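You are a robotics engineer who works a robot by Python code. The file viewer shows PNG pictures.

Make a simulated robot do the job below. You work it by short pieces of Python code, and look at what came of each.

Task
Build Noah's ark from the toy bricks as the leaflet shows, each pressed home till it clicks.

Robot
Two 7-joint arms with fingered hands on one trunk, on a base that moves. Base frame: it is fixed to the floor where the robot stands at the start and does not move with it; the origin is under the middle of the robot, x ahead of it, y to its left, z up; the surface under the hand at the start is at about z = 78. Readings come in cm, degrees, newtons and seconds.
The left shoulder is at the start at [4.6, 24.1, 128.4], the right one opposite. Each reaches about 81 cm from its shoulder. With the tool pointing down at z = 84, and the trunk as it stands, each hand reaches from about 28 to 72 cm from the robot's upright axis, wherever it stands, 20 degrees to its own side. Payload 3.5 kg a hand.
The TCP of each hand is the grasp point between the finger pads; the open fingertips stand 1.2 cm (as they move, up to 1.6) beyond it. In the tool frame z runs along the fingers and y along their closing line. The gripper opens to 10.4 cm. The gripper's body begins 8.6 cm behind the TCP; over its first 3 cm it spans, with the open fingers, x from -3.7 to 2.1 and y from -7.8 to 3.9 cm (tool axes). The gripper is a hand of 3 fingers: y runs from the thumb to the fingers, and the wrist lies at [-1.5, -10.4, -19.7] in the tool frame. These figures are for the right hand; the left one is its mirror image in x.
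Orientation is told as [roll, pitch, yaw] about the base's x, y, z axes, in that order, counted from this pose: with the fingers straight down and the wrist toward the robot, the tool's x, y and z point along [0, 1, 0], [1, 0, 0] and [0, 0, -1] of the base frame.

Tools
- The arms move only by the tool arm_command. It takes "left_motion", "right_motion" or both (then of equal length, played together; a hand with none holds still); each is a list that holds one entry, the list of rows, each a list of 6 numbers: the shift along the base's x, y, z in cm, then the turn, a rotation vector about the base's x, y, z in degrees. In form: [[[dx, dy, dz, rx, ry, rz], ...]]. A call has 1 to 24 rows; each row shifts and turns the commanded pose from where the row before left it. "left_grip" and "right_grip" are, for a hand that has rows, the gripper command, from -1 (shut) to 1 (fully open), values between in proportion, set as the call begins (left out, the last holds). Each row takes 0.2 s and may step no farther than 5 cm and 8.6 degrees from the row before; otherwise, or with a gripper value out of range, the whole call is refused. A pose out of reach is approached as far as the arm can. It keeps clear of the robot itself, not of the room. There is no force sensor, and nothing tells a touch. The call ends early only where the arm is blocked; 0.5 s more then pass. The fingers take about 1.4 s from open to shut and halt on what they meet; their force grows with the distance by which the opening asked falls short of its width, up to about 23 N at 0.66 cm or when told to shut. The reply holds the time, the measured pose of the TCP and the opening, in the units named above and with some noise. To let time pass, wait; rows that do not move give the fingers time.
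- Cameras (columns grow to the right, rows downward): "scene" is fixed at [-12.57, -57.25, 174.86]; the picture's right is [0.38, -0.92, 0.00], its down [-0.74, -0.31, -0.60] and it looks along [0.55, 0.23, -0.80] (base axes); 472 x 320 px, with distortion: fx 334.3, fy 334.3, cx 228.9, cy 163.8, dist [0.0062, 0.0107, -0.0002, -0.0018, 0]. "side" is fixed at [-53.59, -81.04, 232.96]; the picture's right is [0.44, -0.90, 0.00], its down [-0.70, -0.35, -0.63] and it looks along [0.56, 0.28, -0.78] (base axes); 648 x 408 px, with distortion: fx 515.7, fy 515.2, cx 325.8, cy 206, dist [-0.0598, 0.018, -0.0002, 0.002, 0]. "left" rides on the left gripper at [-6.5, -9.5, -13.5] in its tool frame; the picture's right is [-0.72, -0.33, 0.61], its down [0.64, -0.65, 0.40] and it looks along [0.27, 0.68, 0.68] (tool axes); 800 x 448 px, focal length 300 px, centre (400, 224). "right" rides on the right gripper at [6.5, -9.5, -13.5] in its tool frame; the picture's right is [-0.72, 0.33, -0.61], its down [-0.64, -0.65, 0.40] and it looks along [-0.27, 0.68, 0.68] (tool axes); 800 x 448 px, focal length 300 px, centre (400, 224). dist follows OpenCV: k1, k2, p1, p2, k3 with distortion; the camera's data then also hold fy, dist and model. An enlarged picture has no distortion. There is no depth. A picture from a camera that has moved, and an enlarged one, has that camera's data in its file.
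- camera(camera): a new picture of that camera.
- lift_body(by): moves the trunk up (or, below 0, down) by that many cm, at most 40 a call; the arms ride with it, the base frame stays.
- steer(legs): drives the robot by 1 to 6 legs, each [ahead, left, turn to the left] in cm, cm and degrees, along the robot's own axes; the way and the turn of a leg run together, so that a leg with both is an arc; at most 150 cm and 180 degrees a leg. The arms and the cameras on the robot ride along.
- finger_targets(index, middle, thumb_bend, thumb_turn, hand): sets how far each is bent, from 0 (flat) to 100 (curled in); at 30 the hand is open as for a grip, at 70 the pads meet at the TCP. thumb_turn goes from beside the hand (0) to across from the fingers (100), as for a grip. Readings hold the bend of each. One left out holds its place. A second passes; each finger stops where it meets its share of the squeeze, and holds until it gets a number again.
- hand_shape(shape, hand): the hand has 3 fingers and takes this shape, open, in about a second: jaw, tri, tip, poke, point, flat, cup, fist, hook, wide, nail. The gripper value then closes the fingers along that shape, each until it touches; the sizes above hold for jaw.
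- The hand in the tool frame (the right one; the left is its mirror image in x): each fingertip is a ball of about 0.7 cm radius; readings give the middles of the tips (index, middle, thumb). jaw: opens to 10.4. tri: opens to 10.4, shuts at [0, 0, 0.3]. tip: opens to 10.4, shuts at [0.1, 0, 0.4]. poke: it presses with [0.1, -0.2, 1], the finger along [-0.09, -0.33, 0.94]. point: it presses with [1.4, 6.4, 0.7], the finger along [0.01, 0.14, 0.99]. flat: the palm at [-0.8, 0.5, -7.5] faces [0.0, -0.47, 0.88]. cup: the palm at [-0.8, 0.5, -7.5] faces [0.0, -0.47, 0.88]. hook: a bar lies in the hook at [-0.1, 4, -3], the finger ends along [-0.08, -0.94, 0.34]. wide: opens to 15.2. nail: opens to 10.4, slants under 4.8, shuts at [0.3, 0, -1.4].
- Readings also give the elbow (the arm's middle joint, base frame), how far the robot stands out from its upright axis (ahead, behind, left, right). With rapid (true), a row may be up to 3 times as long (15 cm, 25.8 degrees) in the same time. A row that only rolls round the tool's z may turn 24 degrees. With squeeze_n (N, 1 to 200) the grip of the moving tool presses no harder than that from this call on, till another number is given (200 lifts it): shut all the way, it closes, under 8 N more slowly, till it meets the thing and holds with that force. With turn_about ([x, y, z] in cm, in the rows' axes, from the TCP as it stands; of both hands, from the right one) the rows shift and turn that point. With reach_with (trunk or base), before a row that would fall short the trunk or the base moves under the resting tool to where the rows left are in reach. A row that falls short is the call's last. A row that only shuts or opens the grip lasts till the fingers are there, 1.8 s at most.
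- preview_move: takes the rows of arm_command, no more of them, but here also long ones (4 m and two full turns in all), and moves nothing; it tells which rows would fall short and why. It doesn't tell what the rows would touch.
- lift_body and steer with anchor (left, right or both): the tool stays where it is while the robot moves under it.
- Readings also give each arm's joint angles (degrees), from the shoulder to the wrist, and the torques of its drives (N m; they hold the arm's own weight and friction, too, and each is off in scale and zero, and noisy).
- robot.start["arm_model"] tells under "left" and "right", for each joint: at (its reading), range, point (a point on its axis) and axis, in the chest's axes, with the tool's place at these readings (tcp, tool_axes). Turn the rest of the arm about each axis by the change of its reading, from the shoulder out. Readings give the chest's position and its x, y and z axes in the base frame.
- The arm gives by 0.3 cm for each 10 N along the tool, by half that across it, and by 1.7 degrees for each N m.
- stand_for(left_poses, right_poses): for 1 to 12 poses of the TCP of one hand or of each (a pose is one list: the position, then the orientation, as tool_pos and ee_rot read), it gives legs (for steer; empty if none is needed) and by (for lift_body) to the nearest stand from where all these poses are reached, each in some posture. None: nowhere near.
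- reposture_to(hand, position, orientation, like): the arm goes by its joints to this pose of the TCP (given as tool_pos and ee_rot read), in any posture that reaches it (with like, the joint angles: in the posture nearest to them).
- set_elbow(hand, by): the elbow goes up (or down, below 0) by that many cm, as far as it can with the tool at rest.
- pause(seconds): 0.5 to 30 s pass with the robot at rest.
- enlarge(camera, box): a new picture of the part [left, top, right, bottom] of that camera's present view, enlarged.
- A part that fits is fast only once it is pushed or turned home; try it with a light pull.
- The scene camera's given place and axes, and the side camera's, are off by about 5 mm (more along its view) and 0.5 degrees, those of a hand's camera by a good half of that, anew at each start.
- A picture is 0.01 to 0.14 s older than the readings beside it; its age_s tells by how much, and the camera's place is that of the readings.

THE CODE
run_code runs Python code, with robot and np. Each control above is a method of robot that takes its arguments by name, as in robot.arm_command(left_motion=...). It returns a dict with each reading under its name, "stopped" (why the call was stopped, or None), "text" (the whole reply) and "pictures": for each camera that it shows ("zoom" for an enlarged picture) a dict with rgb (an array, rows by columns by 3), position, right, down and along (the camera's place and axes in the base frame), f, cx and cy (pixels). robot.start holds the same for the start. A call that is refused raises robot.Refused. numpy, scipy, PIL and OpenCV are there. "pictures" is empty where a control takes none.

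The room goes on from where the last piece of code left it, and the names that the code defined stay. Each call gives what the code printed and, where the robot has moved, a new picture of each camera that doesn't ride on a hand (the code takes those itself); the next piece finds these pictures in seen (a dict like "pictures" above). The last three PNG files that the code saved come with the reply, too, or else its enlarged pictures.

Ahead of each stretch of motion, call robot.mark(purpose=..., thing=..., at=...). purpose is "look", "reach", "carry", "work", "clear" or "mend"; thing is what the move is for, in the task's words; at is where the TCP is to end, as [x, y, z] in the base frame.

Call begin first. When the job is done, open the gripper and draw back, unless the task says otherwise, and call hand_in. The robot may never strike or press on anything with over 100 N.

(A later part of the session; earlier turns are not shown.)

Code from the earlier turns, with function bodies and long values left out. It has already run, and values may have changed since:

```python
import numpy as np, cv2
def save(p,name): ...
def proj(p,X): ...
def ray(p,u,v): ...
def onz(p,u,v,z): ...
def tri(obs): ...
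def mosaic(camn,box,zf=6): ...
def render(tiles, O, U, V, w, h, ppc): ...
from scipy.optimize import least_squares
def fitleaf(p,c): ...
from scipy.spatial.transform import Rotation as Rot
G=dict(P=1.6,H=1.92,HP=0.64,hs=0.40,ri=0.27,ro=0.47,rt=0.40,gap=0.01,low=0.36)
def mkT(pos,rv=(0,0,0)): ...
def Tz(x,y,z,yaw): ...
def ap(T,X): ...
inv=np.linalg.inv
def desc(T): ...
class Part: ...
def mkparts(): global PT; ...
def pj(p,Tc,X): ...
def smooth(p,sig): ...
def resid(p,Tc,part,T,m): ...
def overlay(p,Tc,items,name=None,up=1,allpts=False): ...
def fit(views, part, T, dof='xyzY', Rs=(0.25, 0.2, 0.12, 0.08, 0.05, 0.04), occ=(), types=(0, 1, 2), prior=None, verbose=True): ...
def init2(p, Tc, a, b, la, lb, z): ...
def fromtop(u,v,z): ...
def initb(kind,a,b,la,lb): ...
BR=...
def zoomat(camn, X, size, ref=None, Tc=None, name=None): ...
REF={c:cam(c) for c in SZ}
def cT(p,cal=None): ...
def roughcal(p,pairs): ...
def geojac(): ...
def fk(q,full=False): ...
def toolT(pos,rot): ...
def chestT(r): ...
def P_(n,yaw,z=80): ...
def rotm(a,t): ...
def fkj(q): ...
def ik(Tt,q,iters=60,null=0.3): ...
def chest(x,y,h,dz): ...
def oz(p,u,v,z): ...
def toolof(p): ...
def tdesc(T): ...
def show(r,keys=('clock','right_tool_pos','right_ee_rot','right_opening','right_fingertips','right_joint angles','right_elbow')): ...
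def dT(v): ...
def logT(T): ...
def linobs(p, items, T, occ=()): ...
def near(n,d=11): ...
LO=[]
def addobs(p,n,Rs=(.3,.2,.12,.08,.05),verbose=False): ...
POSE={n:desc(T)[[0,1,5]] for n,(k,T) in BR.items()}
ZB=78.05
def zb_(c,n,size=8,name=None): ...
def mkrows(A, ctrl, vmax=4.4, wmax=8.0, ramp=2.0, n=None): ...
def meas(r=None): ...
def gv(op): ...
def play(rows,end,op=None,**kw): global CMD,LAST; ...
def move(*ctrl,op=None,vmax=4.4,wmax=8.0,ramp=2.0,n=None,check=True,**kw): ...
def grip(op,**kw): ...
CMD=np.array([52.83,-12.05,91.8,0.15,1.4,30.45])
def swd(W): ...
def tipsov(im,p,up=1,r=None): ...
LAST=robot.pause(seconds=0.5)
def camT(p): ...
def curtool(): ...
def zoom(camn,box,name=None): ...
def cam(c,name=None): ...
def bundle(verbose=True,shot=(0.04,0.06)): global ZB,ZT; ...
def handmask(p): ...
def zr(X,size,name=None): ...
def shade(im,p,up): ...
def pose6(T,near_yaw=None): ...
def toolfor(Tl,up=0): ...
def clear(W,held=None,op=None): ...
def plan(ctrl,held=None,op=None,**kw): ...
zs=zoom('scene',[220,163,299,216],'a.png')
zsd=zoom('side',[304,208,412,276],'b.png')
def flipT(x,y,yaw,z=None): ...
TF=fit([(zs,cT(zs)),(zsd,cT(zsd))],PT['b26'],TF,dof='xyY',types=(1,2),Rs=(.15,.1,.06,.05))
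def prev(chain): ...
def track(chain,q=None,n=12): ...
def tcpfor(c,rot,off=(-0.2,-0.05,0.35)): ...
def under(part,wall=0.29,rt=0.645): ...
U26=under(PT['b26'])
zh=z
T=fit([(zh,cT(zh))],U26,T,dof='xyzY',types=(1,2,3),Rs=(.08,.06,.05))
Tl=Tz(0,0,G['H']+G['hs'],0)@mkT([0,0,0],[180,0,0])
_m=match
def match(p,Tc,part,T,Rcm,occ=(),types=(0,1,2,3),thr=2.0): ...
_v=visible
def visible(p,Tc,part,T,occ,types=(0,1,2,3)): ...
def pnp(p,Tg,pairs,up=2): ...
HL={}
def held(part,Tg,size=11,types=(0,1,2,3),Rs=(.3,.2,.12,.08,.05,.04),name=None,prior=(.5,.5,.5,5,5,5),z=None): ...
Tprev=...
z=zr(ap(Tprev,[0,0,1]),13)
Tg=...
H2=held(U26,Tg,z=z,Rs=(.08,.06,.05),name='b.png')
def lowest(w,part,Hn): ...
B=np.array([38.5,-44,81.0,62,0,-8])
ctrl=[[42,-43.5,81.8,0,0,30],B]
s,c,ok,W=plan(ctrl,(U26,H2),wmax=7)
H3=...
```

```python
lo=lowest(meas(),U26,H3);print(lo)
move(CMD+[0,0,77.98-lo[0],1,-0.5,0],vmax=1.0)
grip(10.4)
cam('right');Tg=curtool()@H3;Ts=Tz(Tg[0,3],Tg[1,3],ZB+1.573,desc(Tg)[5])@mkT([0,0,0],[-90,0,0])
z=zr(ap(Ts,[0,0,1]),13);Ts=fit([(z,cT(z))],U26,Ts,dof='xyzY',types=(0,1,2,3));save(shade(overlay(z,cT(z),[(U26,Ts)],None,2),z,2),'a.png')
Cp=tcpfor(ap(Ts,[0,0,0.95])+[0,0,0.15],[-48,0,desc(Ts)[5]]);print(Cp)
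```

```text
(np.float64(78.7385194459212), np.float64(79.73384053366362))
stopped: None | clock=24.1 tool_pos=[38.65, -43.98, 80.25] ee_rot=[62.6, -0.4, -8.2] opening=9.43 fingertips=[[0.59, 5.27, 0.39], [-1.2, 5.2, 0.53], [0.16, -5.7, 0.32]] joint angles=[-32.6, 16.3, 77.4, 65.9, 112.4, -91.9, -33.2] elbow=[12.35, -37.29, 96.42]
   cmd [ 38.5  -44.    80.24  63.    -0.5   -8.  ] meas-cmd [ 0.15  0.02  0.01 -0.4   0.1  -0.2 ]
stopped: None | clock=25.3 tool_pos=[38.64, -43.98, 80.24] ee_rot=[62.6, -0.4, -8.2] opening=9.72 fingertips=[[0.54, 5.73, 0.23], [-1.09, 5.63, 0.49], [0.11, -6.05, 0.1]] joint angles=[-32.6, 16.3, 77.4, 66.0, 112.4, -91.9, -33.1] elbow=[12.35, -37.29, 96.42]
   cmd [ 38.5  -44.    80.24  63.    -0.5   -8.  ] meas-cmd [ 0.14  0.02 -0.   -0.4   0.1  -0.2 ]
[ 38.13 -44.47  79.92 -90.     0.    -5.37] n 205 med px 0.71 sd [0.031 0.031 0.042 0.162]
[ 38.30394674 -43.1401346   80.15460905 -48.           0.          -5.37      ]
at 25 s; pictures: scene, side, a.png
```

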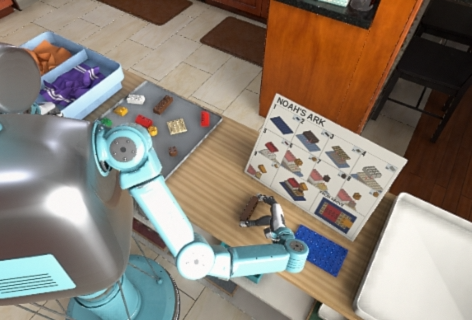

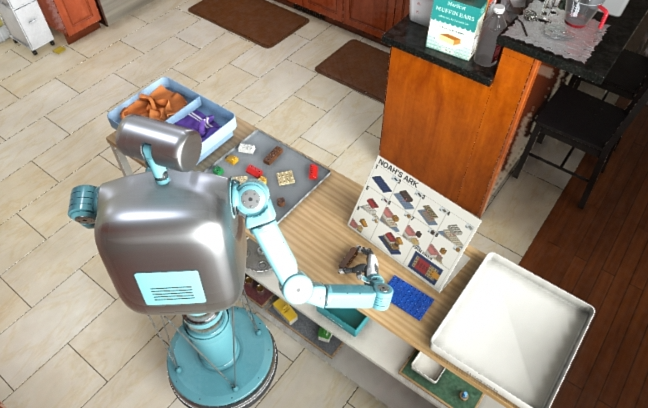

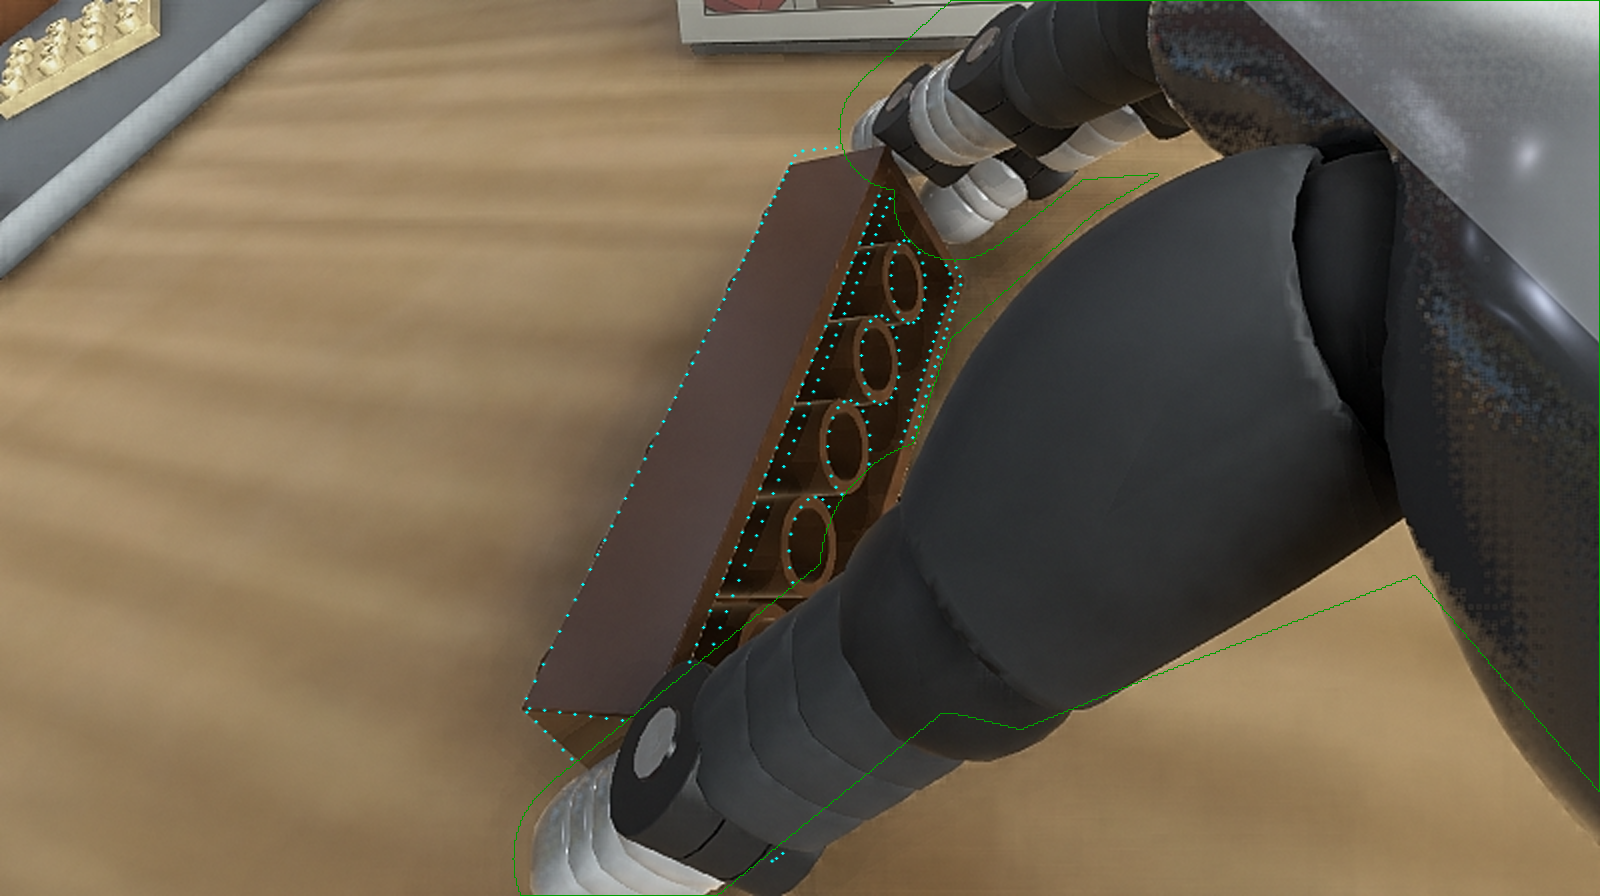

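```python
Ts=Tz(38.25,-44.55,ZB+1.573,-7.5)@mkT([0,0,0],[-90,0,0])
Cp=tcpfor(ap(Ts,[0,0,0.95])+[0,0,0.15],[-48,0,-7.5]);print(Cp)
ctrl=[CMD+[0,0,3.5,-5,0,0],Cp+[0,0,4,50,0,0],Cp+[0,0,3.2,0,0,0]]
s,c,ok,W=plan(ctrl);print(np.round(W[:6],1))
if ok:
    move(*ctrl);cam('right','r.png')
    z=zr(ap(Ts,[0,0,1]),13);Ts2=fit([(z,cT(z))],U26,Ts,dof='xyY',types=(0,1,2,3),Rs=(.4,.3,.2,.1,.06));Ts2=fit([(z,cT(z))],U26,Ts2,dof='xyzY',types=(0,1,2,3),Rs=(.1,.06,.05));save(shade(overlay(z,cT(z),[(U26,Ts2)],None,2),z,2),'a.png')
```

```text
[ 38.47498989 -43.22409698  79.73297527 -48.           0.          -7.5       ]
rows 16 swd min/max 23.6 52.0 at [ 38.5 -43.2  83.2 -32.1  -0.   -7.5] leaflet 4.0 at [ 38.5 -44.   80.2  63.   -0.5  -8. ]
every row is in reach
[[ 38.5 -44.   80.2  63.   -0.5  -8. ]
 [ 38.5 -44.   81.   61.   -0.5  -8. ]
 [ 38.5 -43.9  81.9  55.1  -0.5  -8. ]
 [ 38.5 -43.8  82.5  47.2  -0.4  -7.9]
 [ 38.5 -43.8  82.8  39.2  -0.3  -7.8]
 [ 38.5 -43.7  83.1  31.3  -0.3  -7.8]]
stopped: None | clock=31.2 tool_pos=[38.51, -43.26, 82.9] ee_rot=[-48.1, 0.1, -7.5] opening=9.69 fingertips=[[0.61, 5.87, 0.33], [-1.07, 5.85, 0.39], [-0.05, -5.9, 0.15]] joint angles=[-46.0, -4.2, 35.8, 142.1, -26.3, -64.7, 7.9] elbow=[2.1, -29.86, 98.66]
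   cmd [ 38.47 -43.22  82.93 -48.     0.    -7.5 ] meas-cmd [ 0.04 -0.04 -0.03 -0.1   0.1   0.  ]
[ 38.22 -44.65  79.5  -90.     0.    -4.24] n 402 med px 0.49 sd [0.01  0.007 0.137]
[ 38.18 -44.55  79.55 -90.     0.    -4.44] n 400 med px 0.19 sd [0.007 0.015 0.008 0.098]
at 32 s; pictures: scene, side, r.png, a.png
```

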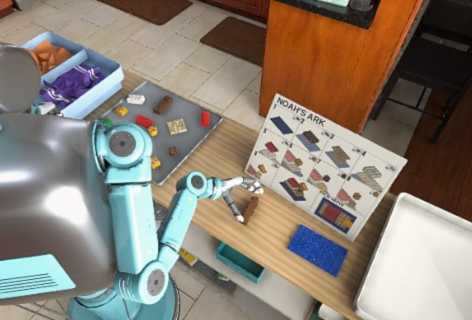

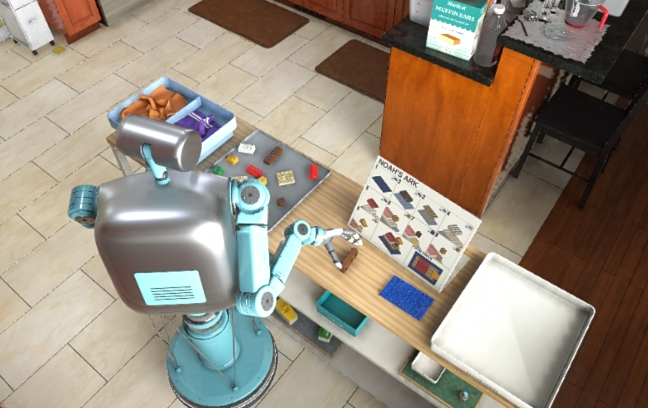

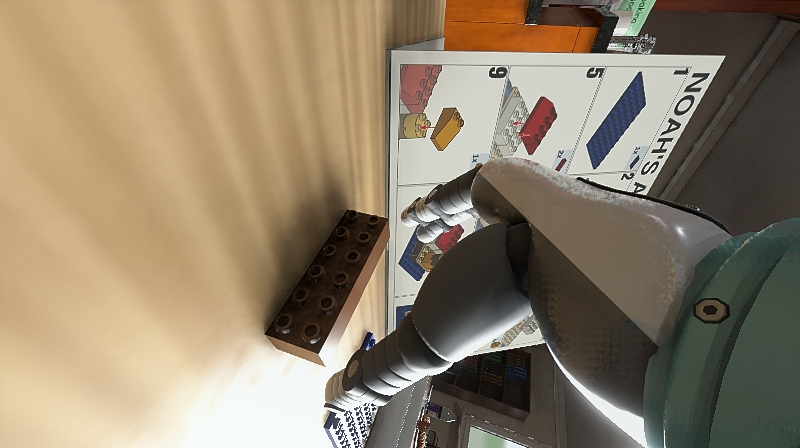

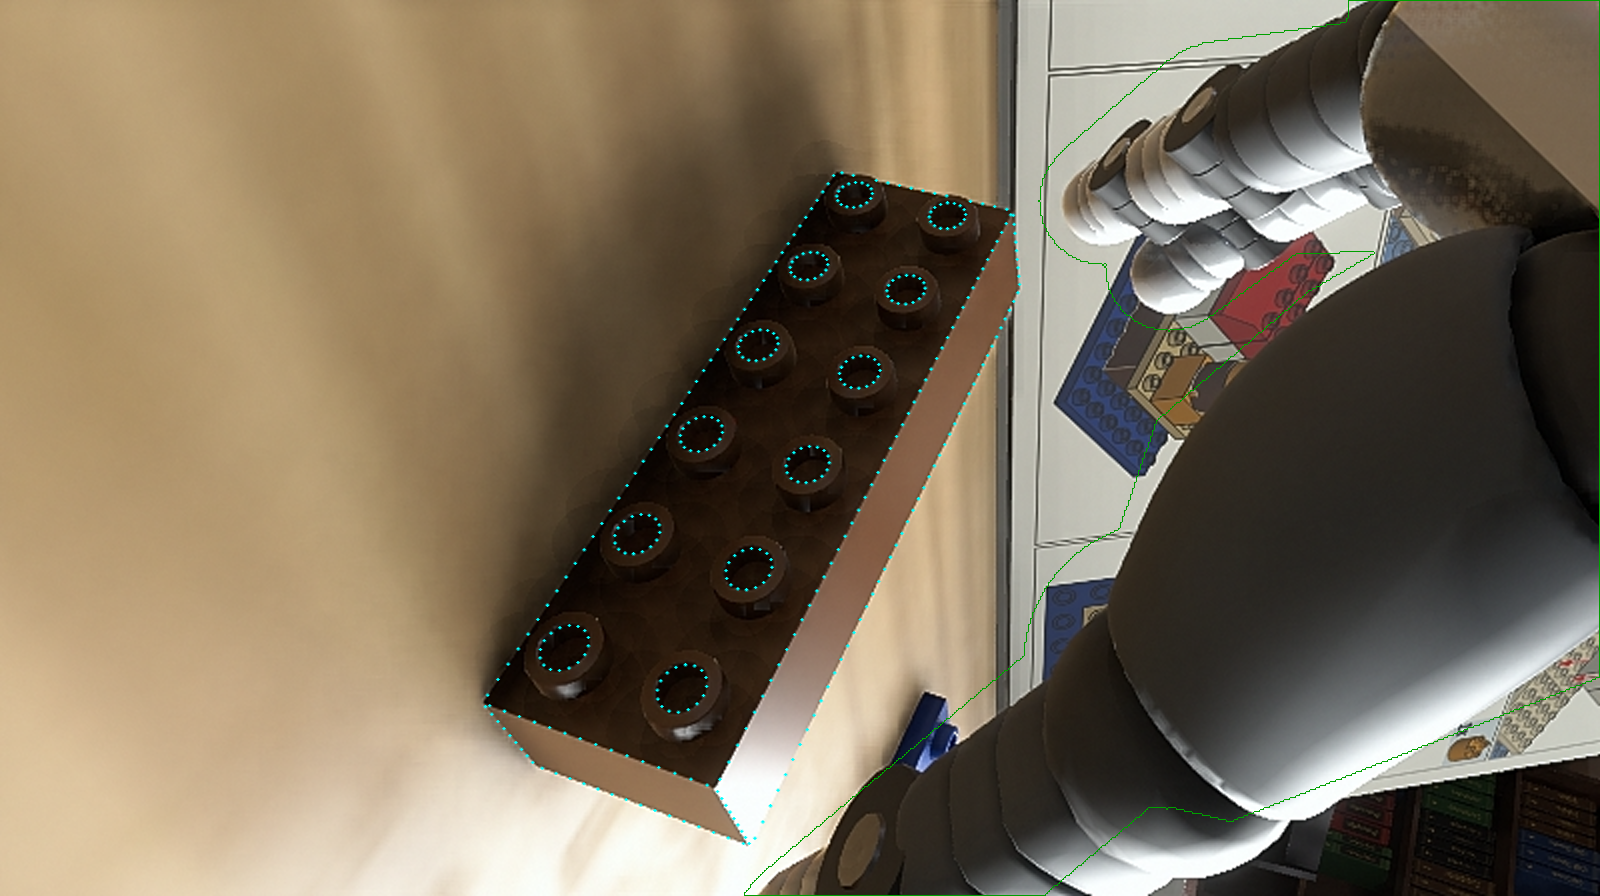

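```python
err=meas()-CMD
Cp=tcpfor(ap(Ts2,[0,0,0.98]),[-48,0,-4.4]);d=80.0-Cp[2];Cp[2]+=d;print(Cp,d)
move(Cp+[0,0,1.8,0,0,0]-err,Cp-err,vmax=1.5)
play([[0.]*6]*2,CMD,0,squeeze_n=10)
H4=held(PT['b26'],Ts2,13,name='a.png')
```

```text
[ 38.33486613 -43.18204204  80.         -48.           0.          -4.4       ] 0.362672134348216
stopped: None | clock=34.9 tool_pos=[38.32, -43.11, 80.01] ee_rot=[-48.1, 0.0, -4.5] opening=9.69 fingertips=[[0.61, 5.87, 0.33], [-1.07, 5.85, 0.39], [-0.05, -5.9, 0.15]] joint angles=[-50.7, 0.5, 29.6, 136.6, -31.7, -60.5, 18.4] elbow=[1.89, -32.47, 100.78]
   cmd [ 38.3  -43.15  80.03 -47.9   -0.1   -4.4 ] meas-cmd [ 0.02  0.04 -0.02 -0.2   0.1  -0.1 ]
stopped: None | clock=36.0 tool_pos=[38.4, -43.04, 80.04] ee_rot=[-48.1, 0.0, -4.5] opening=9.46 fingertips=[[0.52, 5.55, 0.42], [-1.17, 5.54, 0.48], [0.02, -5.19, 0.34]] joint angles=[-50.7, 0.5, 29.6, 136.7, -31.7, -60.5, 18.4] elbow=[1.62, -32.52, 100.92]
   cmd [ 38.3  -43.15  80.03 -47.9   -0.1   -4.4 ] meas-cmd [ 0.1   0.11  0.01 -0.2   0.1  -0.1 ]
[ 38.38 -44.59  79.53 -90.23  -0.06  -4.68] n 257 med px 0.25 sd [0.02  0.028 0.014 0.277 0.153 0.275]
   in tool [ -0.66   0.1    1.49 137.87  -0.1   90.17]
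at 36 s; pictures: scene, side, a.png
```

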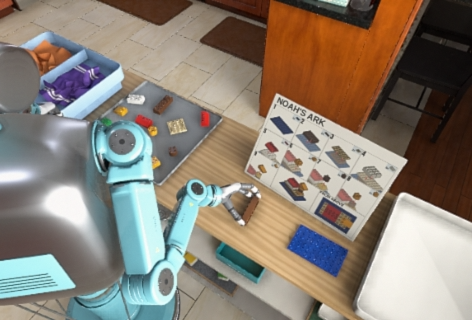

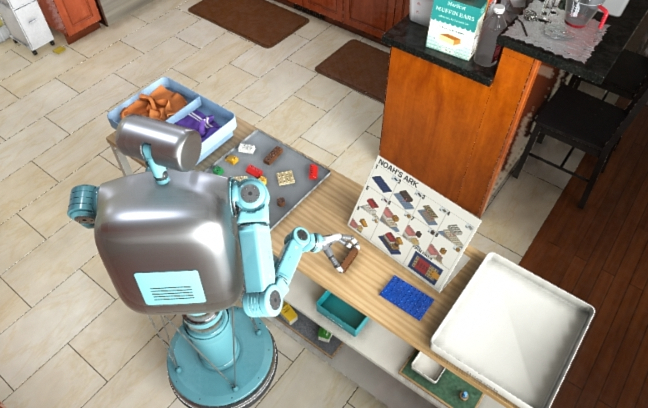

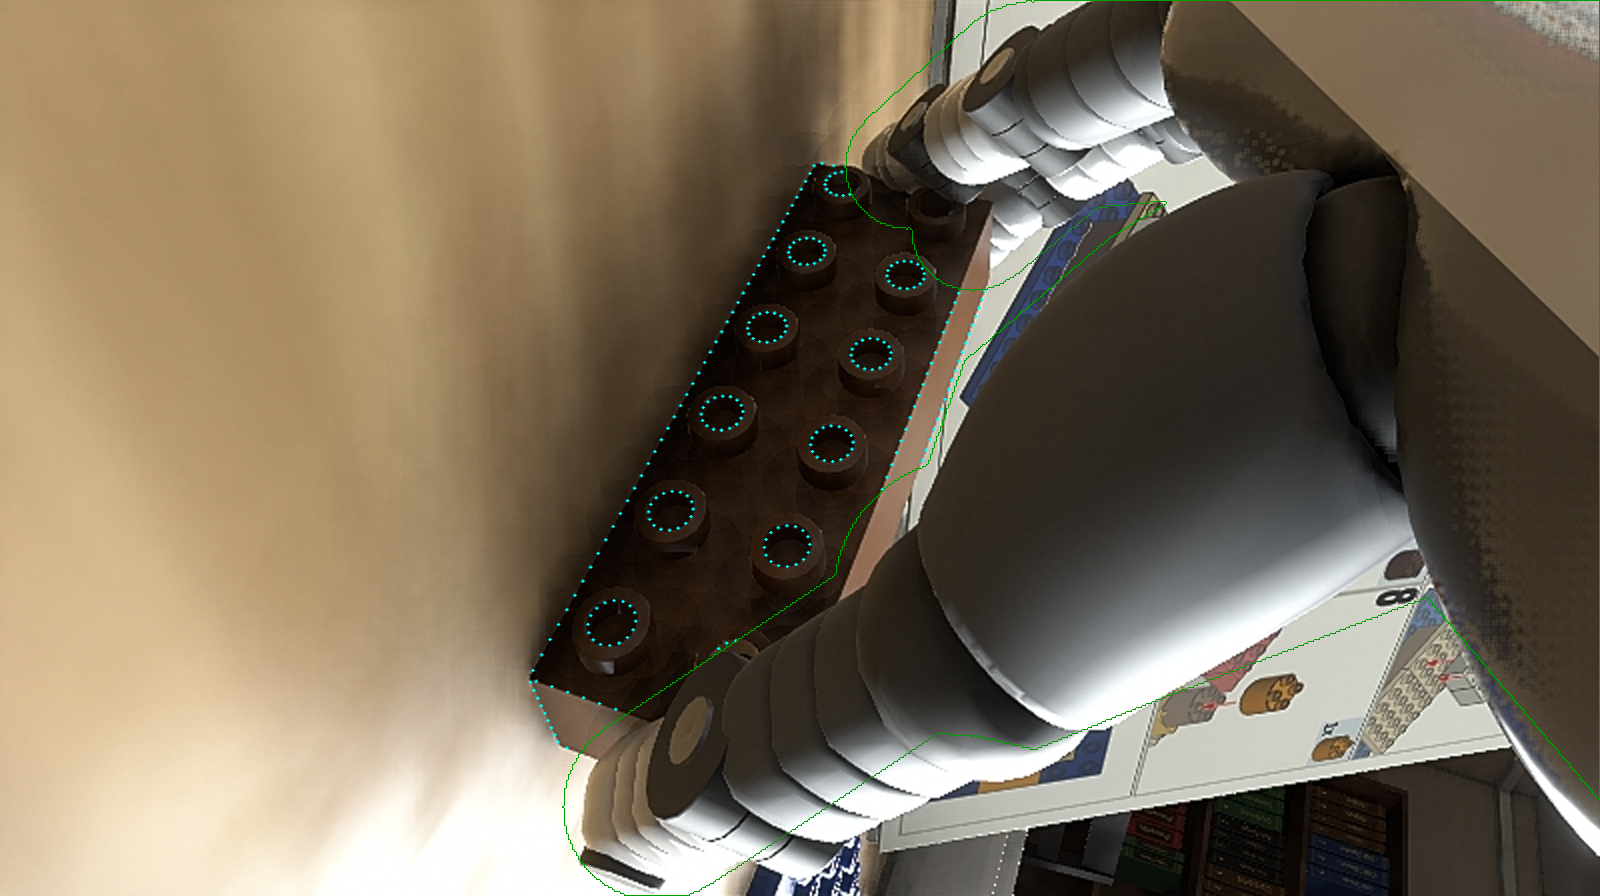

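```python
D=np.array([38.3,-45.5,80.5,23,0,-20]);lo=lowest(D,PT['b26'],H4);D[2]+=78.1-lo[0];print(D,lowest(D,PT['b26'],H4),desc(toolT(D[:3],D[3:])@H4))
ctrl=[CMD+[0,0,1.5,3,0,0],D+[0,0,1.5,-15,0,0],D+[0,0,0.5,0,0,0]]
s,c,ok,W=plan(ctrl,(PT['b26'],H4),wmax=7);print(np.round([lowest(w,PT['b26'],H4) for w in W],1).T)
if ok:
    move(*ctrl,wmax=7)
    H5=held(PT['b26'],curtool()@H4,13,name='a.png');lo=lowest(meas(),PT['b26'],H5);print(lo)
    if abs(logT(inv(H4)@H5)[3])<10:
        move(CMD+[0,0,max(78.0-lo[0],79.0-lo[1]),0,0,0],vmax=1.0)
        play([[0.]*6]*2,CMD,10.4)
        cam('right','r.png')
```

```text
[ 38.3        -45.5         80.25898045  23.           0.         -20.        ] (np.float64(78.1), np.float64(79.35998270035103)) [ 38.39 -45.55  78.63 -19.13   0.15 -20.12]
rows 13 swd min/max 25.5 37.7 at [ 38.3 -43.6  81.  -35.1  -0.1  -7.5] leaflet 5.3 at [ 38.3 -45.5  80.9  21.3  -0.  -19.9]
every row is in reach
[[77.9 78.2 78.5 78.6 78.7 78.7 78.7 78.8 78.8 78.8 78.8 78.7 78.7 78.6]
 [79.4 79.7 80.1 80.4 80.6 80.7 80.8 80.9 80.9 80.8 80.5 80.3 80.  79.9]]
stopped: None | clock=38.8 tool_pos=[38.32, -45.55, 80.84] ee_rot=[22.8, -0.1, -20.0] opening=9.02 fingertips=[[0.57, 5.58, 0.42], [-1.08, 5.35, 0.38], [0.02, -5.19, 0.34]] joint angles=[-56.6, 4.6, 65.7, 111.1, 88.7, -46.8, -12.4] elbow=[2.19, -36.42, 104.59]
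   cmd [ 38.3  -45.5   80.76  23.     0.   -20.  ] meas-cmd [ 0.02 -0.05  0.08 -0.2  -0.1   0.  ]
[ 38.4  -45.61  79.22 -19.24   0.62 -20.32] n 257 med px 0.28 sd [0.025 0.01  0.034 0.302 0.315 0.09 ]
   in tool [ -0.66   0.09   1.48 137.95  -0.54  90.57]
(np.float64(78.648575621646), np.float64(80.08051384677255))
stopped: None | clock=39.5 tool_pos=[38.34, -45.58, 80.13] ee_rot=[22.5, -0.2, -20.2] opening=9.0 fingertips=[[0.57, 5.58, 0.42], [-1.08, 5.35, 0.38], [0.02, -5.19, 0.34]] joint angles=[-56.0, 4.6, 65.1, 110.2, 88.3, -46.4, -13.1] elbow=[2.37, -36.33, 104.49]
   cmd [ 38.3  -45.5   80.11  23.     0.   -20.  ] meas-cmd [ 0.04 -0.08  0.02 -0.5  -0.2  -0.2 ]
stopped: None | clock=41.3 tool_pos=[38.35, -45.56, 80.13] ee_rot=[22.6, -0.1, -20.0] opening=9.71 fingertips=[[0.62, 5.86, 0.33], [-1.08, 5.86, 0.4], [0.02, -6.0, 0.17]] joint angles=[-56.0, 4.6, 65.1, 110.3, 88.2, -46.4, -13.0] elbow=[2.37, -36.33, 104.49]
   cmd [ 38.3  -45.5   80.11  23.     0.   -20.  ] meas-cmd [ 0.05 -0.06  0.02 -0.4  -0.1   0.  ]
at 41 s; pictures: scene, side, a.png, r.png
```

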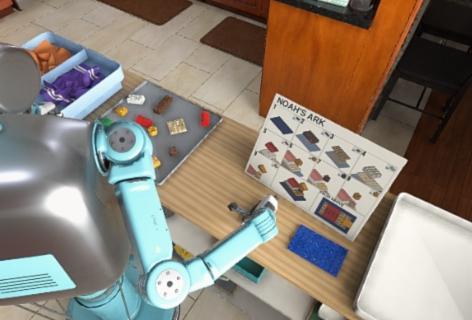

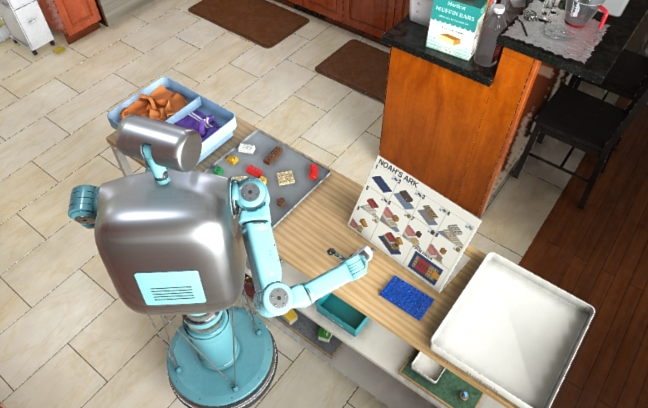

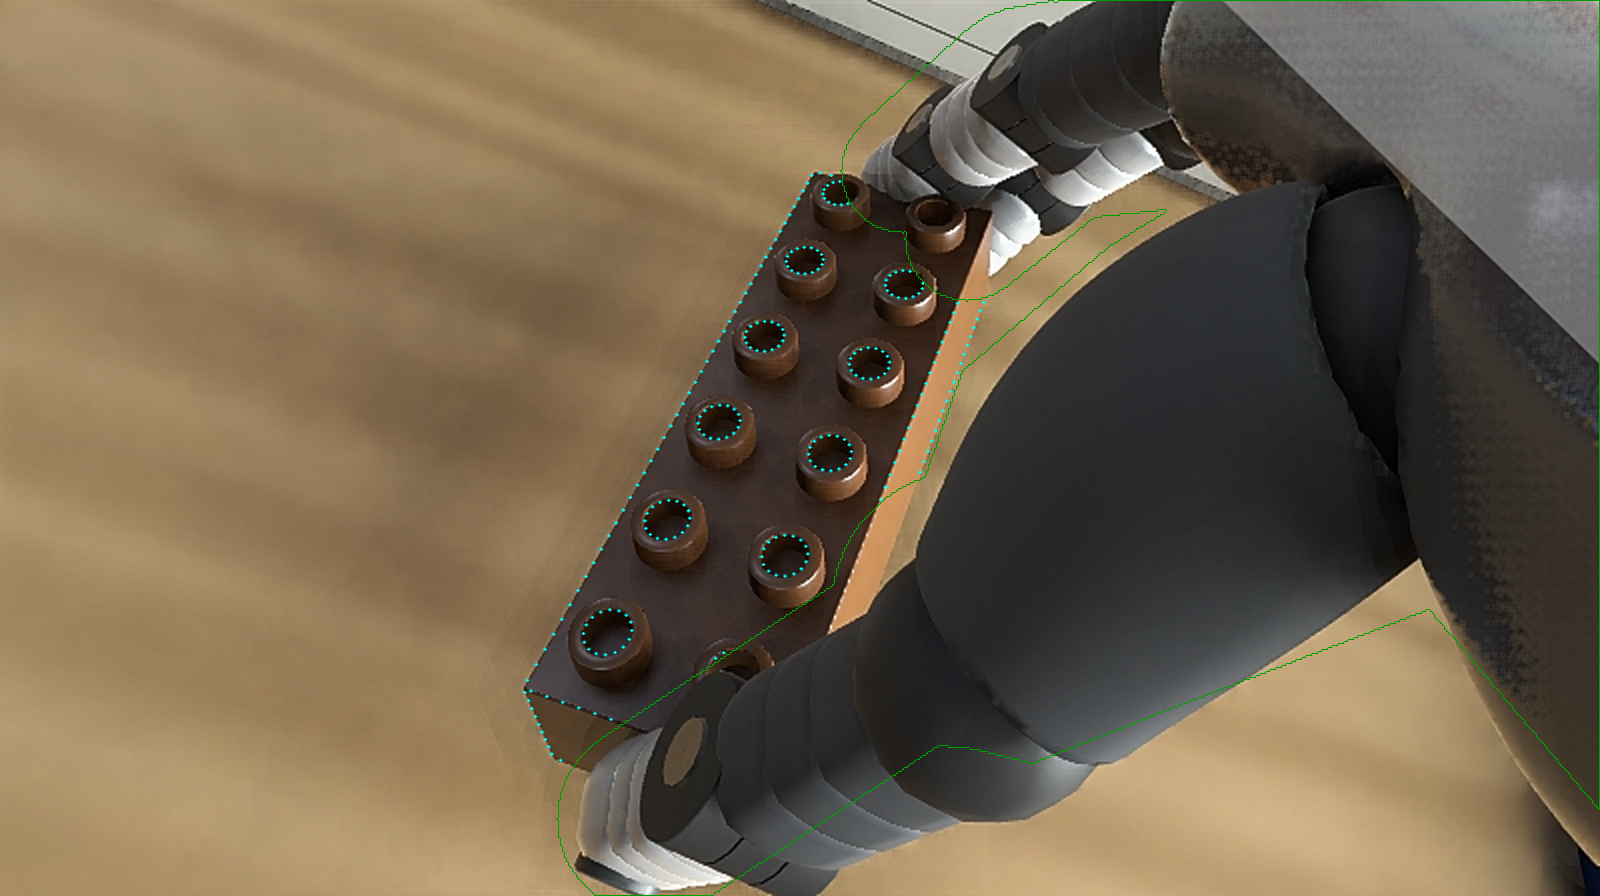

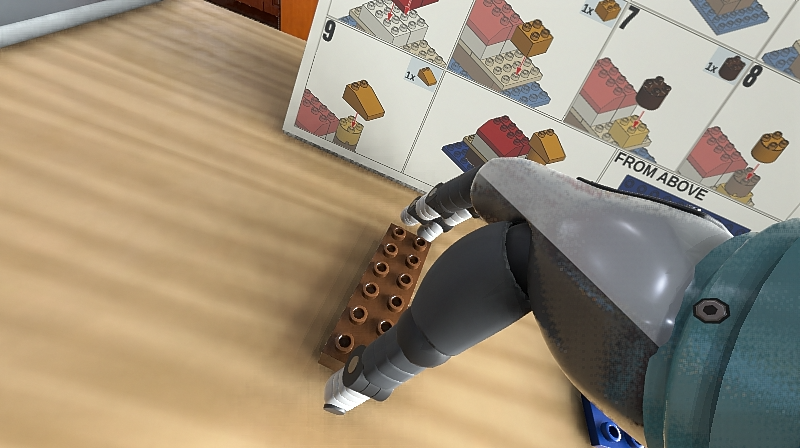

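```python
Tg=Tz(38.35,-45.65,ZB,-20.3);z=zr(ap(Tg,[0,0,1]),13)
Tu=fit([(z,cT(z))],PT['b26'],Tg,dof='xyY',Rs=(.4,.3,.2,.1,.06));Tu=fit([(z,cT(z))],PT['b26'],Tu,dof='xyzY',Rs=(.1,.06,.05));save(shade(overlay(z,cT(z),[(PT['b26'],Tu)],None,2),z,2),'a.png')
E=tcpfor(Tu[:3,3],[0,0,desc(Tu)[5]],off=(-0.15,-0.03,1.66));print(E,meas()-CMD)
```

```text
[ 38.31 -45.42  77.92   0.     0.   -20.31] n 235 med px 0.42 sd [0.006 0.005 0.095]
[ 38.26 -45.4   78.02   0.     0.   -20.35] n 226 med px 0.39 sd [0.014 0.007 0.026 0.1  ]
[ 38.33597436 -45.27208069  79.6755722    0.           0.         -20.35      ] [ 0.05       -0.06        0.01959517 -0.4        -0.1         0.        ]
at 43 s; pictures: a.png
```

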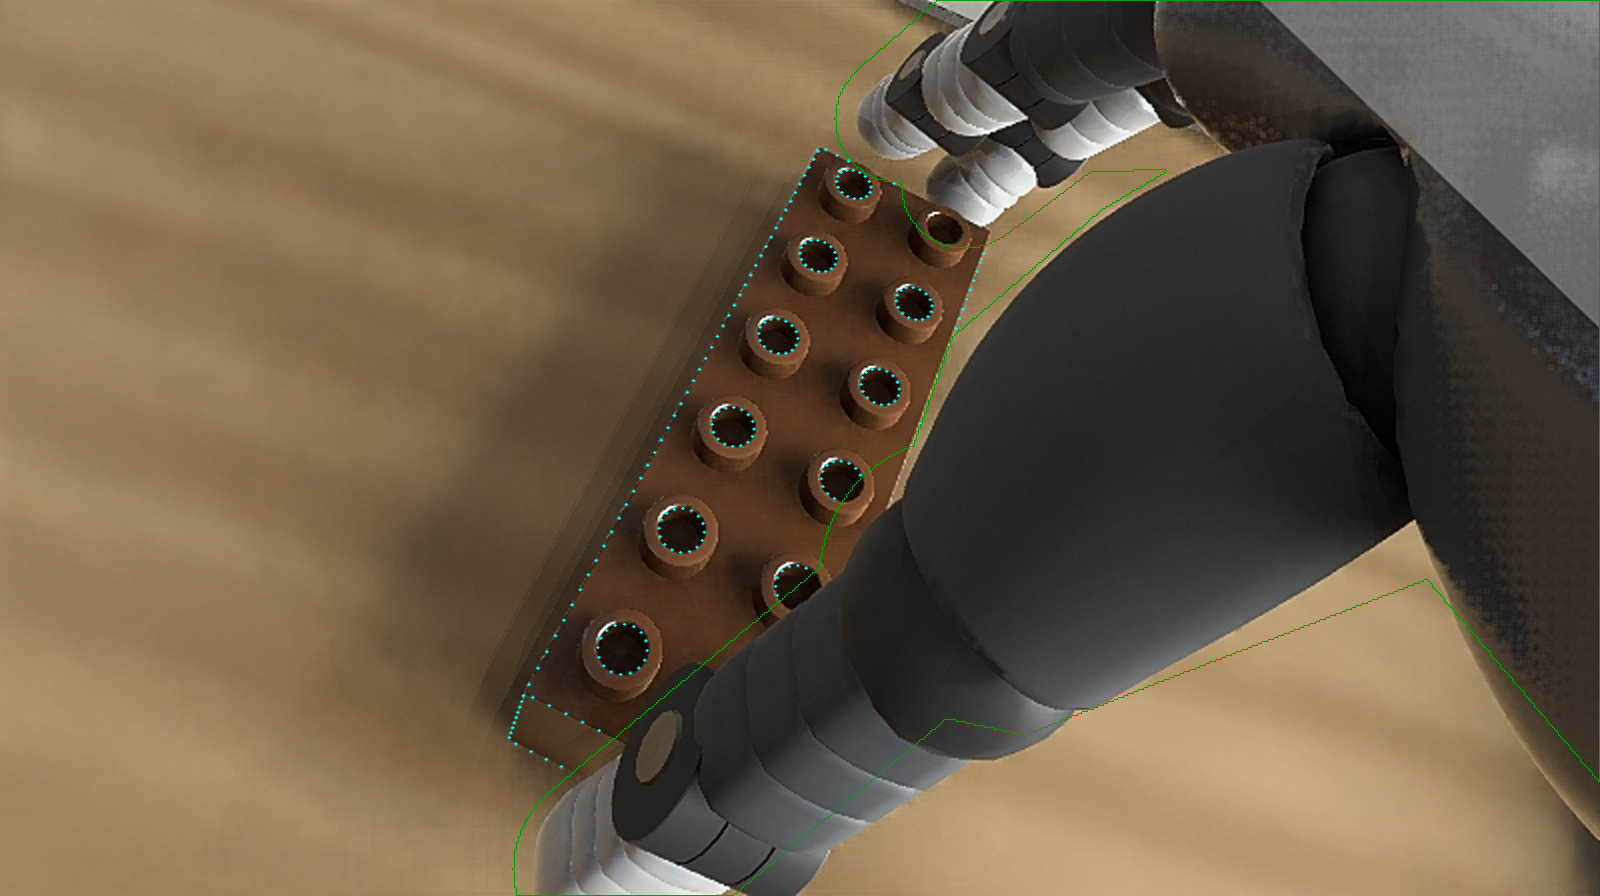

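```python
robot.mark(purpose='reach',thing='first brown 2x6 brick',at=[float(x) for x in E[:3]])
move(E+[0,0,0.4,8,0,0],E+[-0.03,0.03,-0.03,0.2,0.1,0],wmax=7)
play([[0.]*6]*2,CMD,0,squeeze_n=10)
HELD=held(PT['b26'],Tu,13,name='a.png')
ARK=BR['base'][1].copy();TGT=Tz(0,1.6,0.62,0);hv=toolfor(TGT,1.3);print(hv)
ctrl=[CMD+[0,0,3.5,0,0,-3],[37,-56,83.5,0,0,-70],hv+[0,0,1.8,0,0,0],hv]
s,c,ok,W=plan(ctrl,(PT['b26'],HELD),vmax=3.5,wmax=7.5);print(np.round([lowest(w,PT['b26'],HELD)[0] for w in W],1))
if ok and c>2:
    robot.mark(purpose='carry',thing='first brown 2x6 brick',at=[float(x) for x in toolfor(TGT)[:3]])
    move(*ctrl,vmax=3.5,wmax=7.5)
    H6=held(PT['b26'],curtool()@HELD,13,name='b.png');cam('right','r.png')
```

```text
stopped: None | clock=45.0 tool_pos=[38.39, -45.35, 79.63] ee_rot=[0.2, 0.1, -20.6] opening=9.71 fingertips=[[0.62, 5.86, 0.33], [-1.08, 5.86, 0.4], [0.02, -6.0, 0.17]] joint angles=[-54.4, 1.9, 60.6, 126.4, 45.5, -49.6, 10.4] elbow=[1.76, -34.76, 103.38]
   cmd [ 38.31 -45.24  79.65   0.2    0.1  -20.35] meas-cmd [ 0.08 -0.11 -0.02  0.    0.   -0.25]
stopped: None | clock=46.2 tool_pos=[38.38, -45.36, 79.63] ee_rot=[0.3, 0.1, -20.6] opening=8.94 fingertips=[[0.56, 5.27, 0.41], [-1.1, 5.35, 0.37], [-0.02, -5.32, 0.23]] joint angles=[-54.5, 1.9, 60.6, 126.3, 45.7, -49.5, 10.3] elbow=[1.76, -34.76, 103.38]
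   cmd [ 38.31 -45.24  79.65   0.2    0.1  -20.35] meas-cmd [ 0.07 -0.12 -0.02  0.1   0.   -0.25]
[ 38.34 -45.39  77.98   2.27  -0.05 -19.78] n 223 med px 0.21 sd [0.024 0.021 0.033 0.229 0.323 0.133]
   in tool [  -0.05   -0.02    1.65 -178.03    0.14   89.18]
[  36.0680301   -67.38453616   81.49099894   -1.96712949    0.11637547 -101.43112104]
rows 13 swd min/max 30.2 44.7 at [ 38.  -48.1  82.7   0.1   0.1 -34.7] leaflet 5.0 at [  36.1  -67.4   81.5   -2.     0.1 -101.4]
every row is in reach
[77.9 78.8 80.2 80.9 81.3 81.5 81.6 81.7 81.7 81.7 81.6 81.3 80.6 79.8]
stopped: None | clock=49.3 tool_pos=[36.02, -67.44, 81.39] ee_rot=[-2.1, 0.0, -101.2] opening=8.86 fingertips=[[0.53, 5.22, 0.45], [-1.15, 5.32, 0.44], [-0.02, -5.32, 0.23]] joint angles=[-32.4, 24.0, 78.5, 91.6, 10.9, -87.4, 64.2] elbow=[15.21, -39.79, 97.93]
   cmd [  36.07  -67.38   81.49   -1.97    0.12 -101.43] meas-cmd [-0.05 -0.06 -0.1  -0.13 -0.12  0.23]
[  35.95  -67.35   79.8    -0.76    0.14 -100.65] n 222 med px 0.36 sd [0.021 0.027 0.037 0.328 0.249 0.141]
   in tool [  -0.02   -0.08    1.6  -178.66   -0.12   89.45]
at 49 s; pictures: scene, side, a.png, b.png, r.png
```

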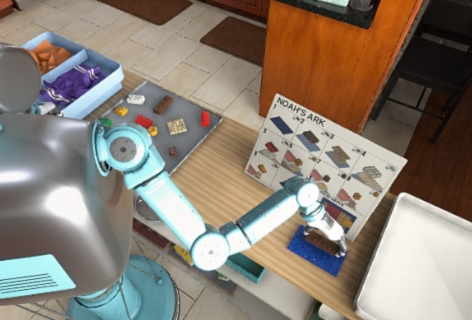

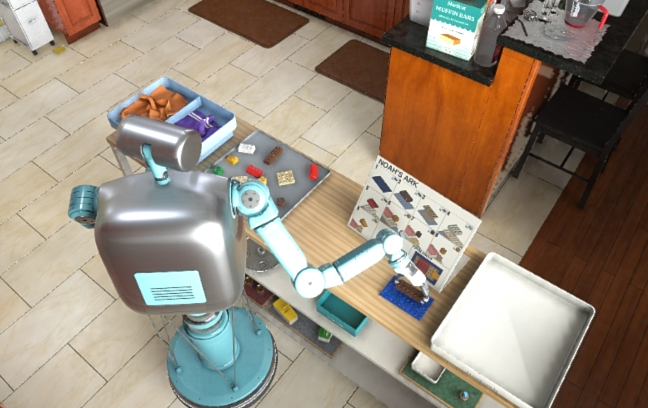

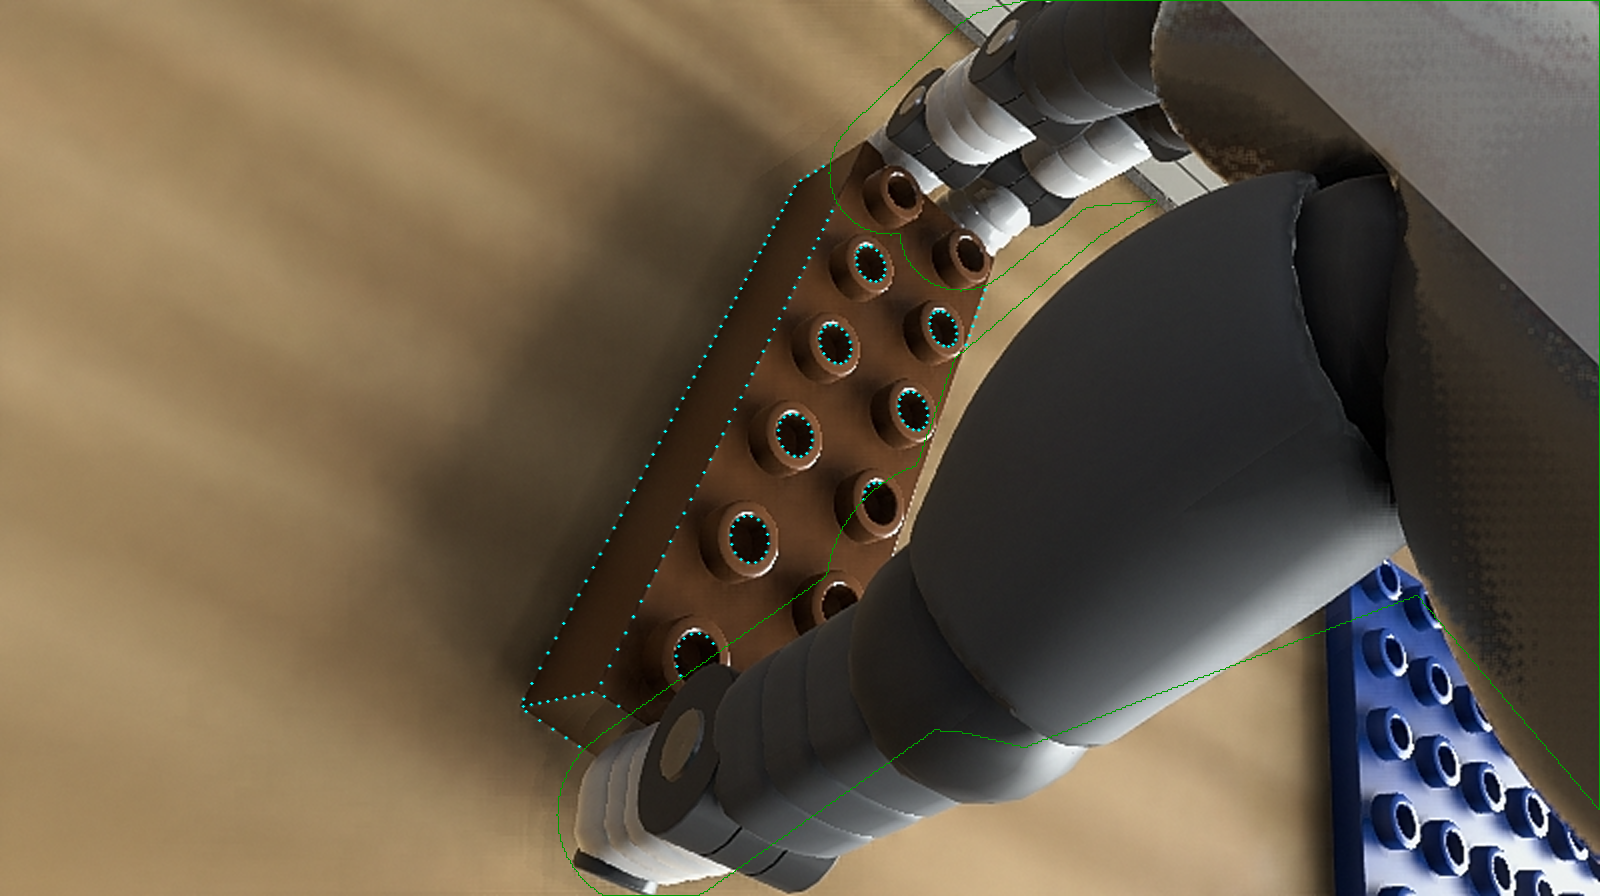

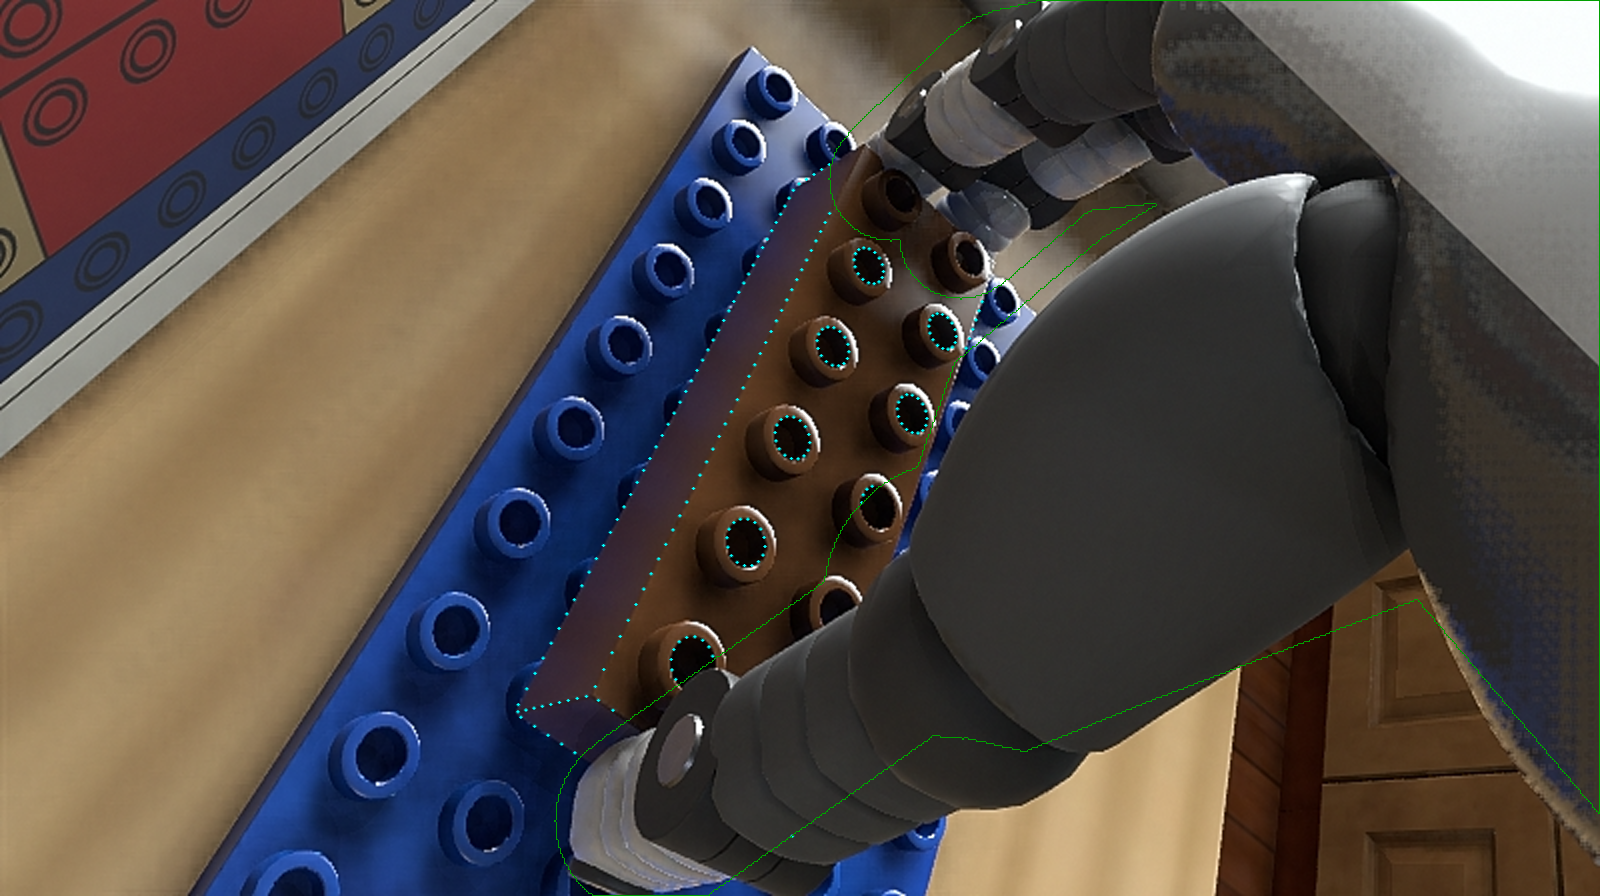

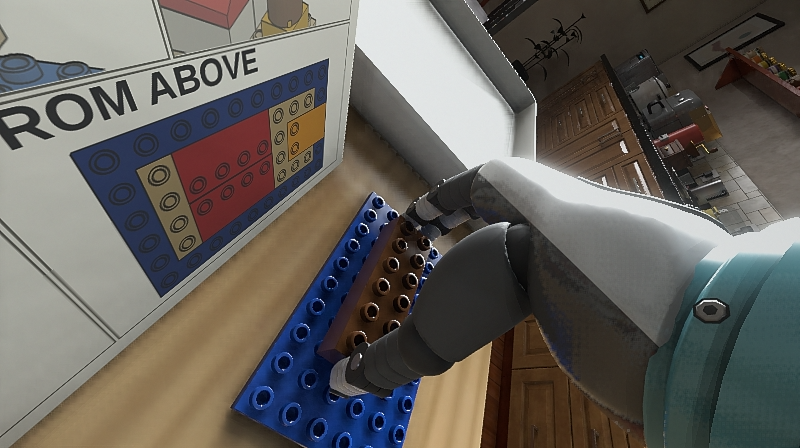

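```python
ASM=[(PT['base'],np.eye(4))]
def fitasm(views,T0,items=None,occ=(),dof='xyzY',Rs=(.25,.15,.1,.06,.05,.04),prior=(.5,.5,.5,2,2,2),verbose=True):
    items=items or ASM;sel=['xyzRPY'.index(c) for c in dof];x=np.zeros(len(sel))
    def TT(x):
        v=np.zeros(6);v[sel]=x;Tn=T0.copy();Tn[:3,:3]=Rot.from_rotvec(np.radians(v[3:])).as_matrix()@T0[:3,:3];Tn[:3,3]+=v[:3];return Tn
    for R in Rs:
        T=TT(x);ms=[]
        for p,Tc in views:
            for i,(part,Tl) in enumerate(items):
                m=match(p,Tc,part,T@Tl,R,list(occ)+[(q,T@Tq) for k,(q,Tq) in enumerate(items) if k!=i],(0,1,2) if i==0 else (0,1))
                if m is not None and len(m['idx']): ms.append((p,Tc,part,Tl,m))
        def f(x):
            T=TT(x);return np.concatenate([resid(p,Tc,part,T@Tl,m)*m['w']/max(.6,m['sc']*R*.25) for p,Tc,part,Tl,m in ms]+[np.repeat(x/np.array(prior)[sel]/3,9)])
        s=least_squares(f,x,loss='cauchy');x=s.x
    T=TT(x);r=np.concatenate([resid(p,Tc,part,T@Tl,m) for p,Tc,part,Tl,m in ms])
    if verbose: print('   ark',desc(T),'n',len(r),'med',np.round(np.median(np.abs(r)),2),'sd',np.round(np.sqrt(np.diag(inv(s.jac.T@s.jac)))*2,3))
    return T
def rel(part,Hg,size=11,name='a.png',scene=True,prior=(.3,.3,.3,3,3,3),Rs=(.2,.12,.08,.05,.04)):
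    # held part and ark in the same hand pictures; gives the part's pose in the ark's frame
    global ARKm,HELD
    cam('right');Tt=curtool();Tg=Tt@Hg;z=zr(ap(Tg,[0,0,1]),size);z2_=zr(ap(ARK,[0,0,1.5])*.5+Tg[:3,3]*.5,20)
    Tp=fit([(z,cT(z))],part,Tg,dof='xyzRPY',prior=prior,Rs=Rs)
    Ta=fitasm([(z,cT(z)),(z2_,cT(z2_))],ARK,occ=[(part,Tp)],dof='xyzRPY',prior=(.5,.5,.5,.15,.15,2))
    HELD=inv(Tt)@Tp;ARKm=Ta;Rl=inv(Ta)@Tp;print('   held',desc(HELD),'\n   REL',desc(Rl),'target',desc(TGT))
    im=shade(overlay(z,cT(z),[(part,Tp)]+[(q,Ta@Tl) for q,Tl in ASM],None,2),z,2);save(im,name);HL.update(z=z,z2=z2_,Tp=Tp)
    return Rl
def scenerel(part,Tp,name='b.png',poly=None,cn='scene'):
    z=zoomat(cn,ap(ARK,[0,0,2.5]),13,Tc=cT(REF[cn]))
    Ta=fitasm([(z,cT(z))],ARK,occ=[(part,Tp)],dof='xyY');Tq=fit([(z,cT(z))],part,Tp,dof='xyY',Rs=(.2,.12,.08,.06));print('   scene REL',desc(inv(Ta)@Tq))
    overlay(z,cT(z),[(part,Tq)]+[(q,Ta@Tl) for q,Tl in ASM],name,3)
Rl=rel(PT['b26'],H6,13);scenerel(PT['b26'],ARK@Rl)
```

```text
[  35.96  -67.34   79.8    -0.72    0.21 -100.69] n 223 med px 0.35 sd [0.02  0.027 0.037 0.332 0.252 0.14 ]
   ark [  34.49  -66.98   77.96    0.08   -0.   -100.54] n 938 med 0.25 sd [0.006 0.006 0.011 0.077 0.109 0.035]
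   held [  -0.02   -0.09    1.59 -178.62   -0.19   89.49] 
   REL [ 0.09  1.52  1.83 -0.8   0.21 -0.15] target [0.   1.6  0.62 0.   0.   0.  ]
Traceback (most recent call last):
  File "code44", line 32, in <module>
    Rl=rel(PT['b26'],H6,13);scenerel(PT['b26'],ARK@Rl)
                            ~~~~~~~~^^^^^^^^^^^^^^^^^^
  File "code44", line 29, in scenerel
    z=zoomat(cn,ap(ARK,[0,0,2.5]),13,Tc=cT(REF[cn]))
                                        ~~^^^^^^^^^
  File "code12", line 4, in cT
    c=CAL[p['cam']] if cal is None else cal
          ~^^^^^^^
KeyError: 'cam'
at 49 s; pictures: a.png
```

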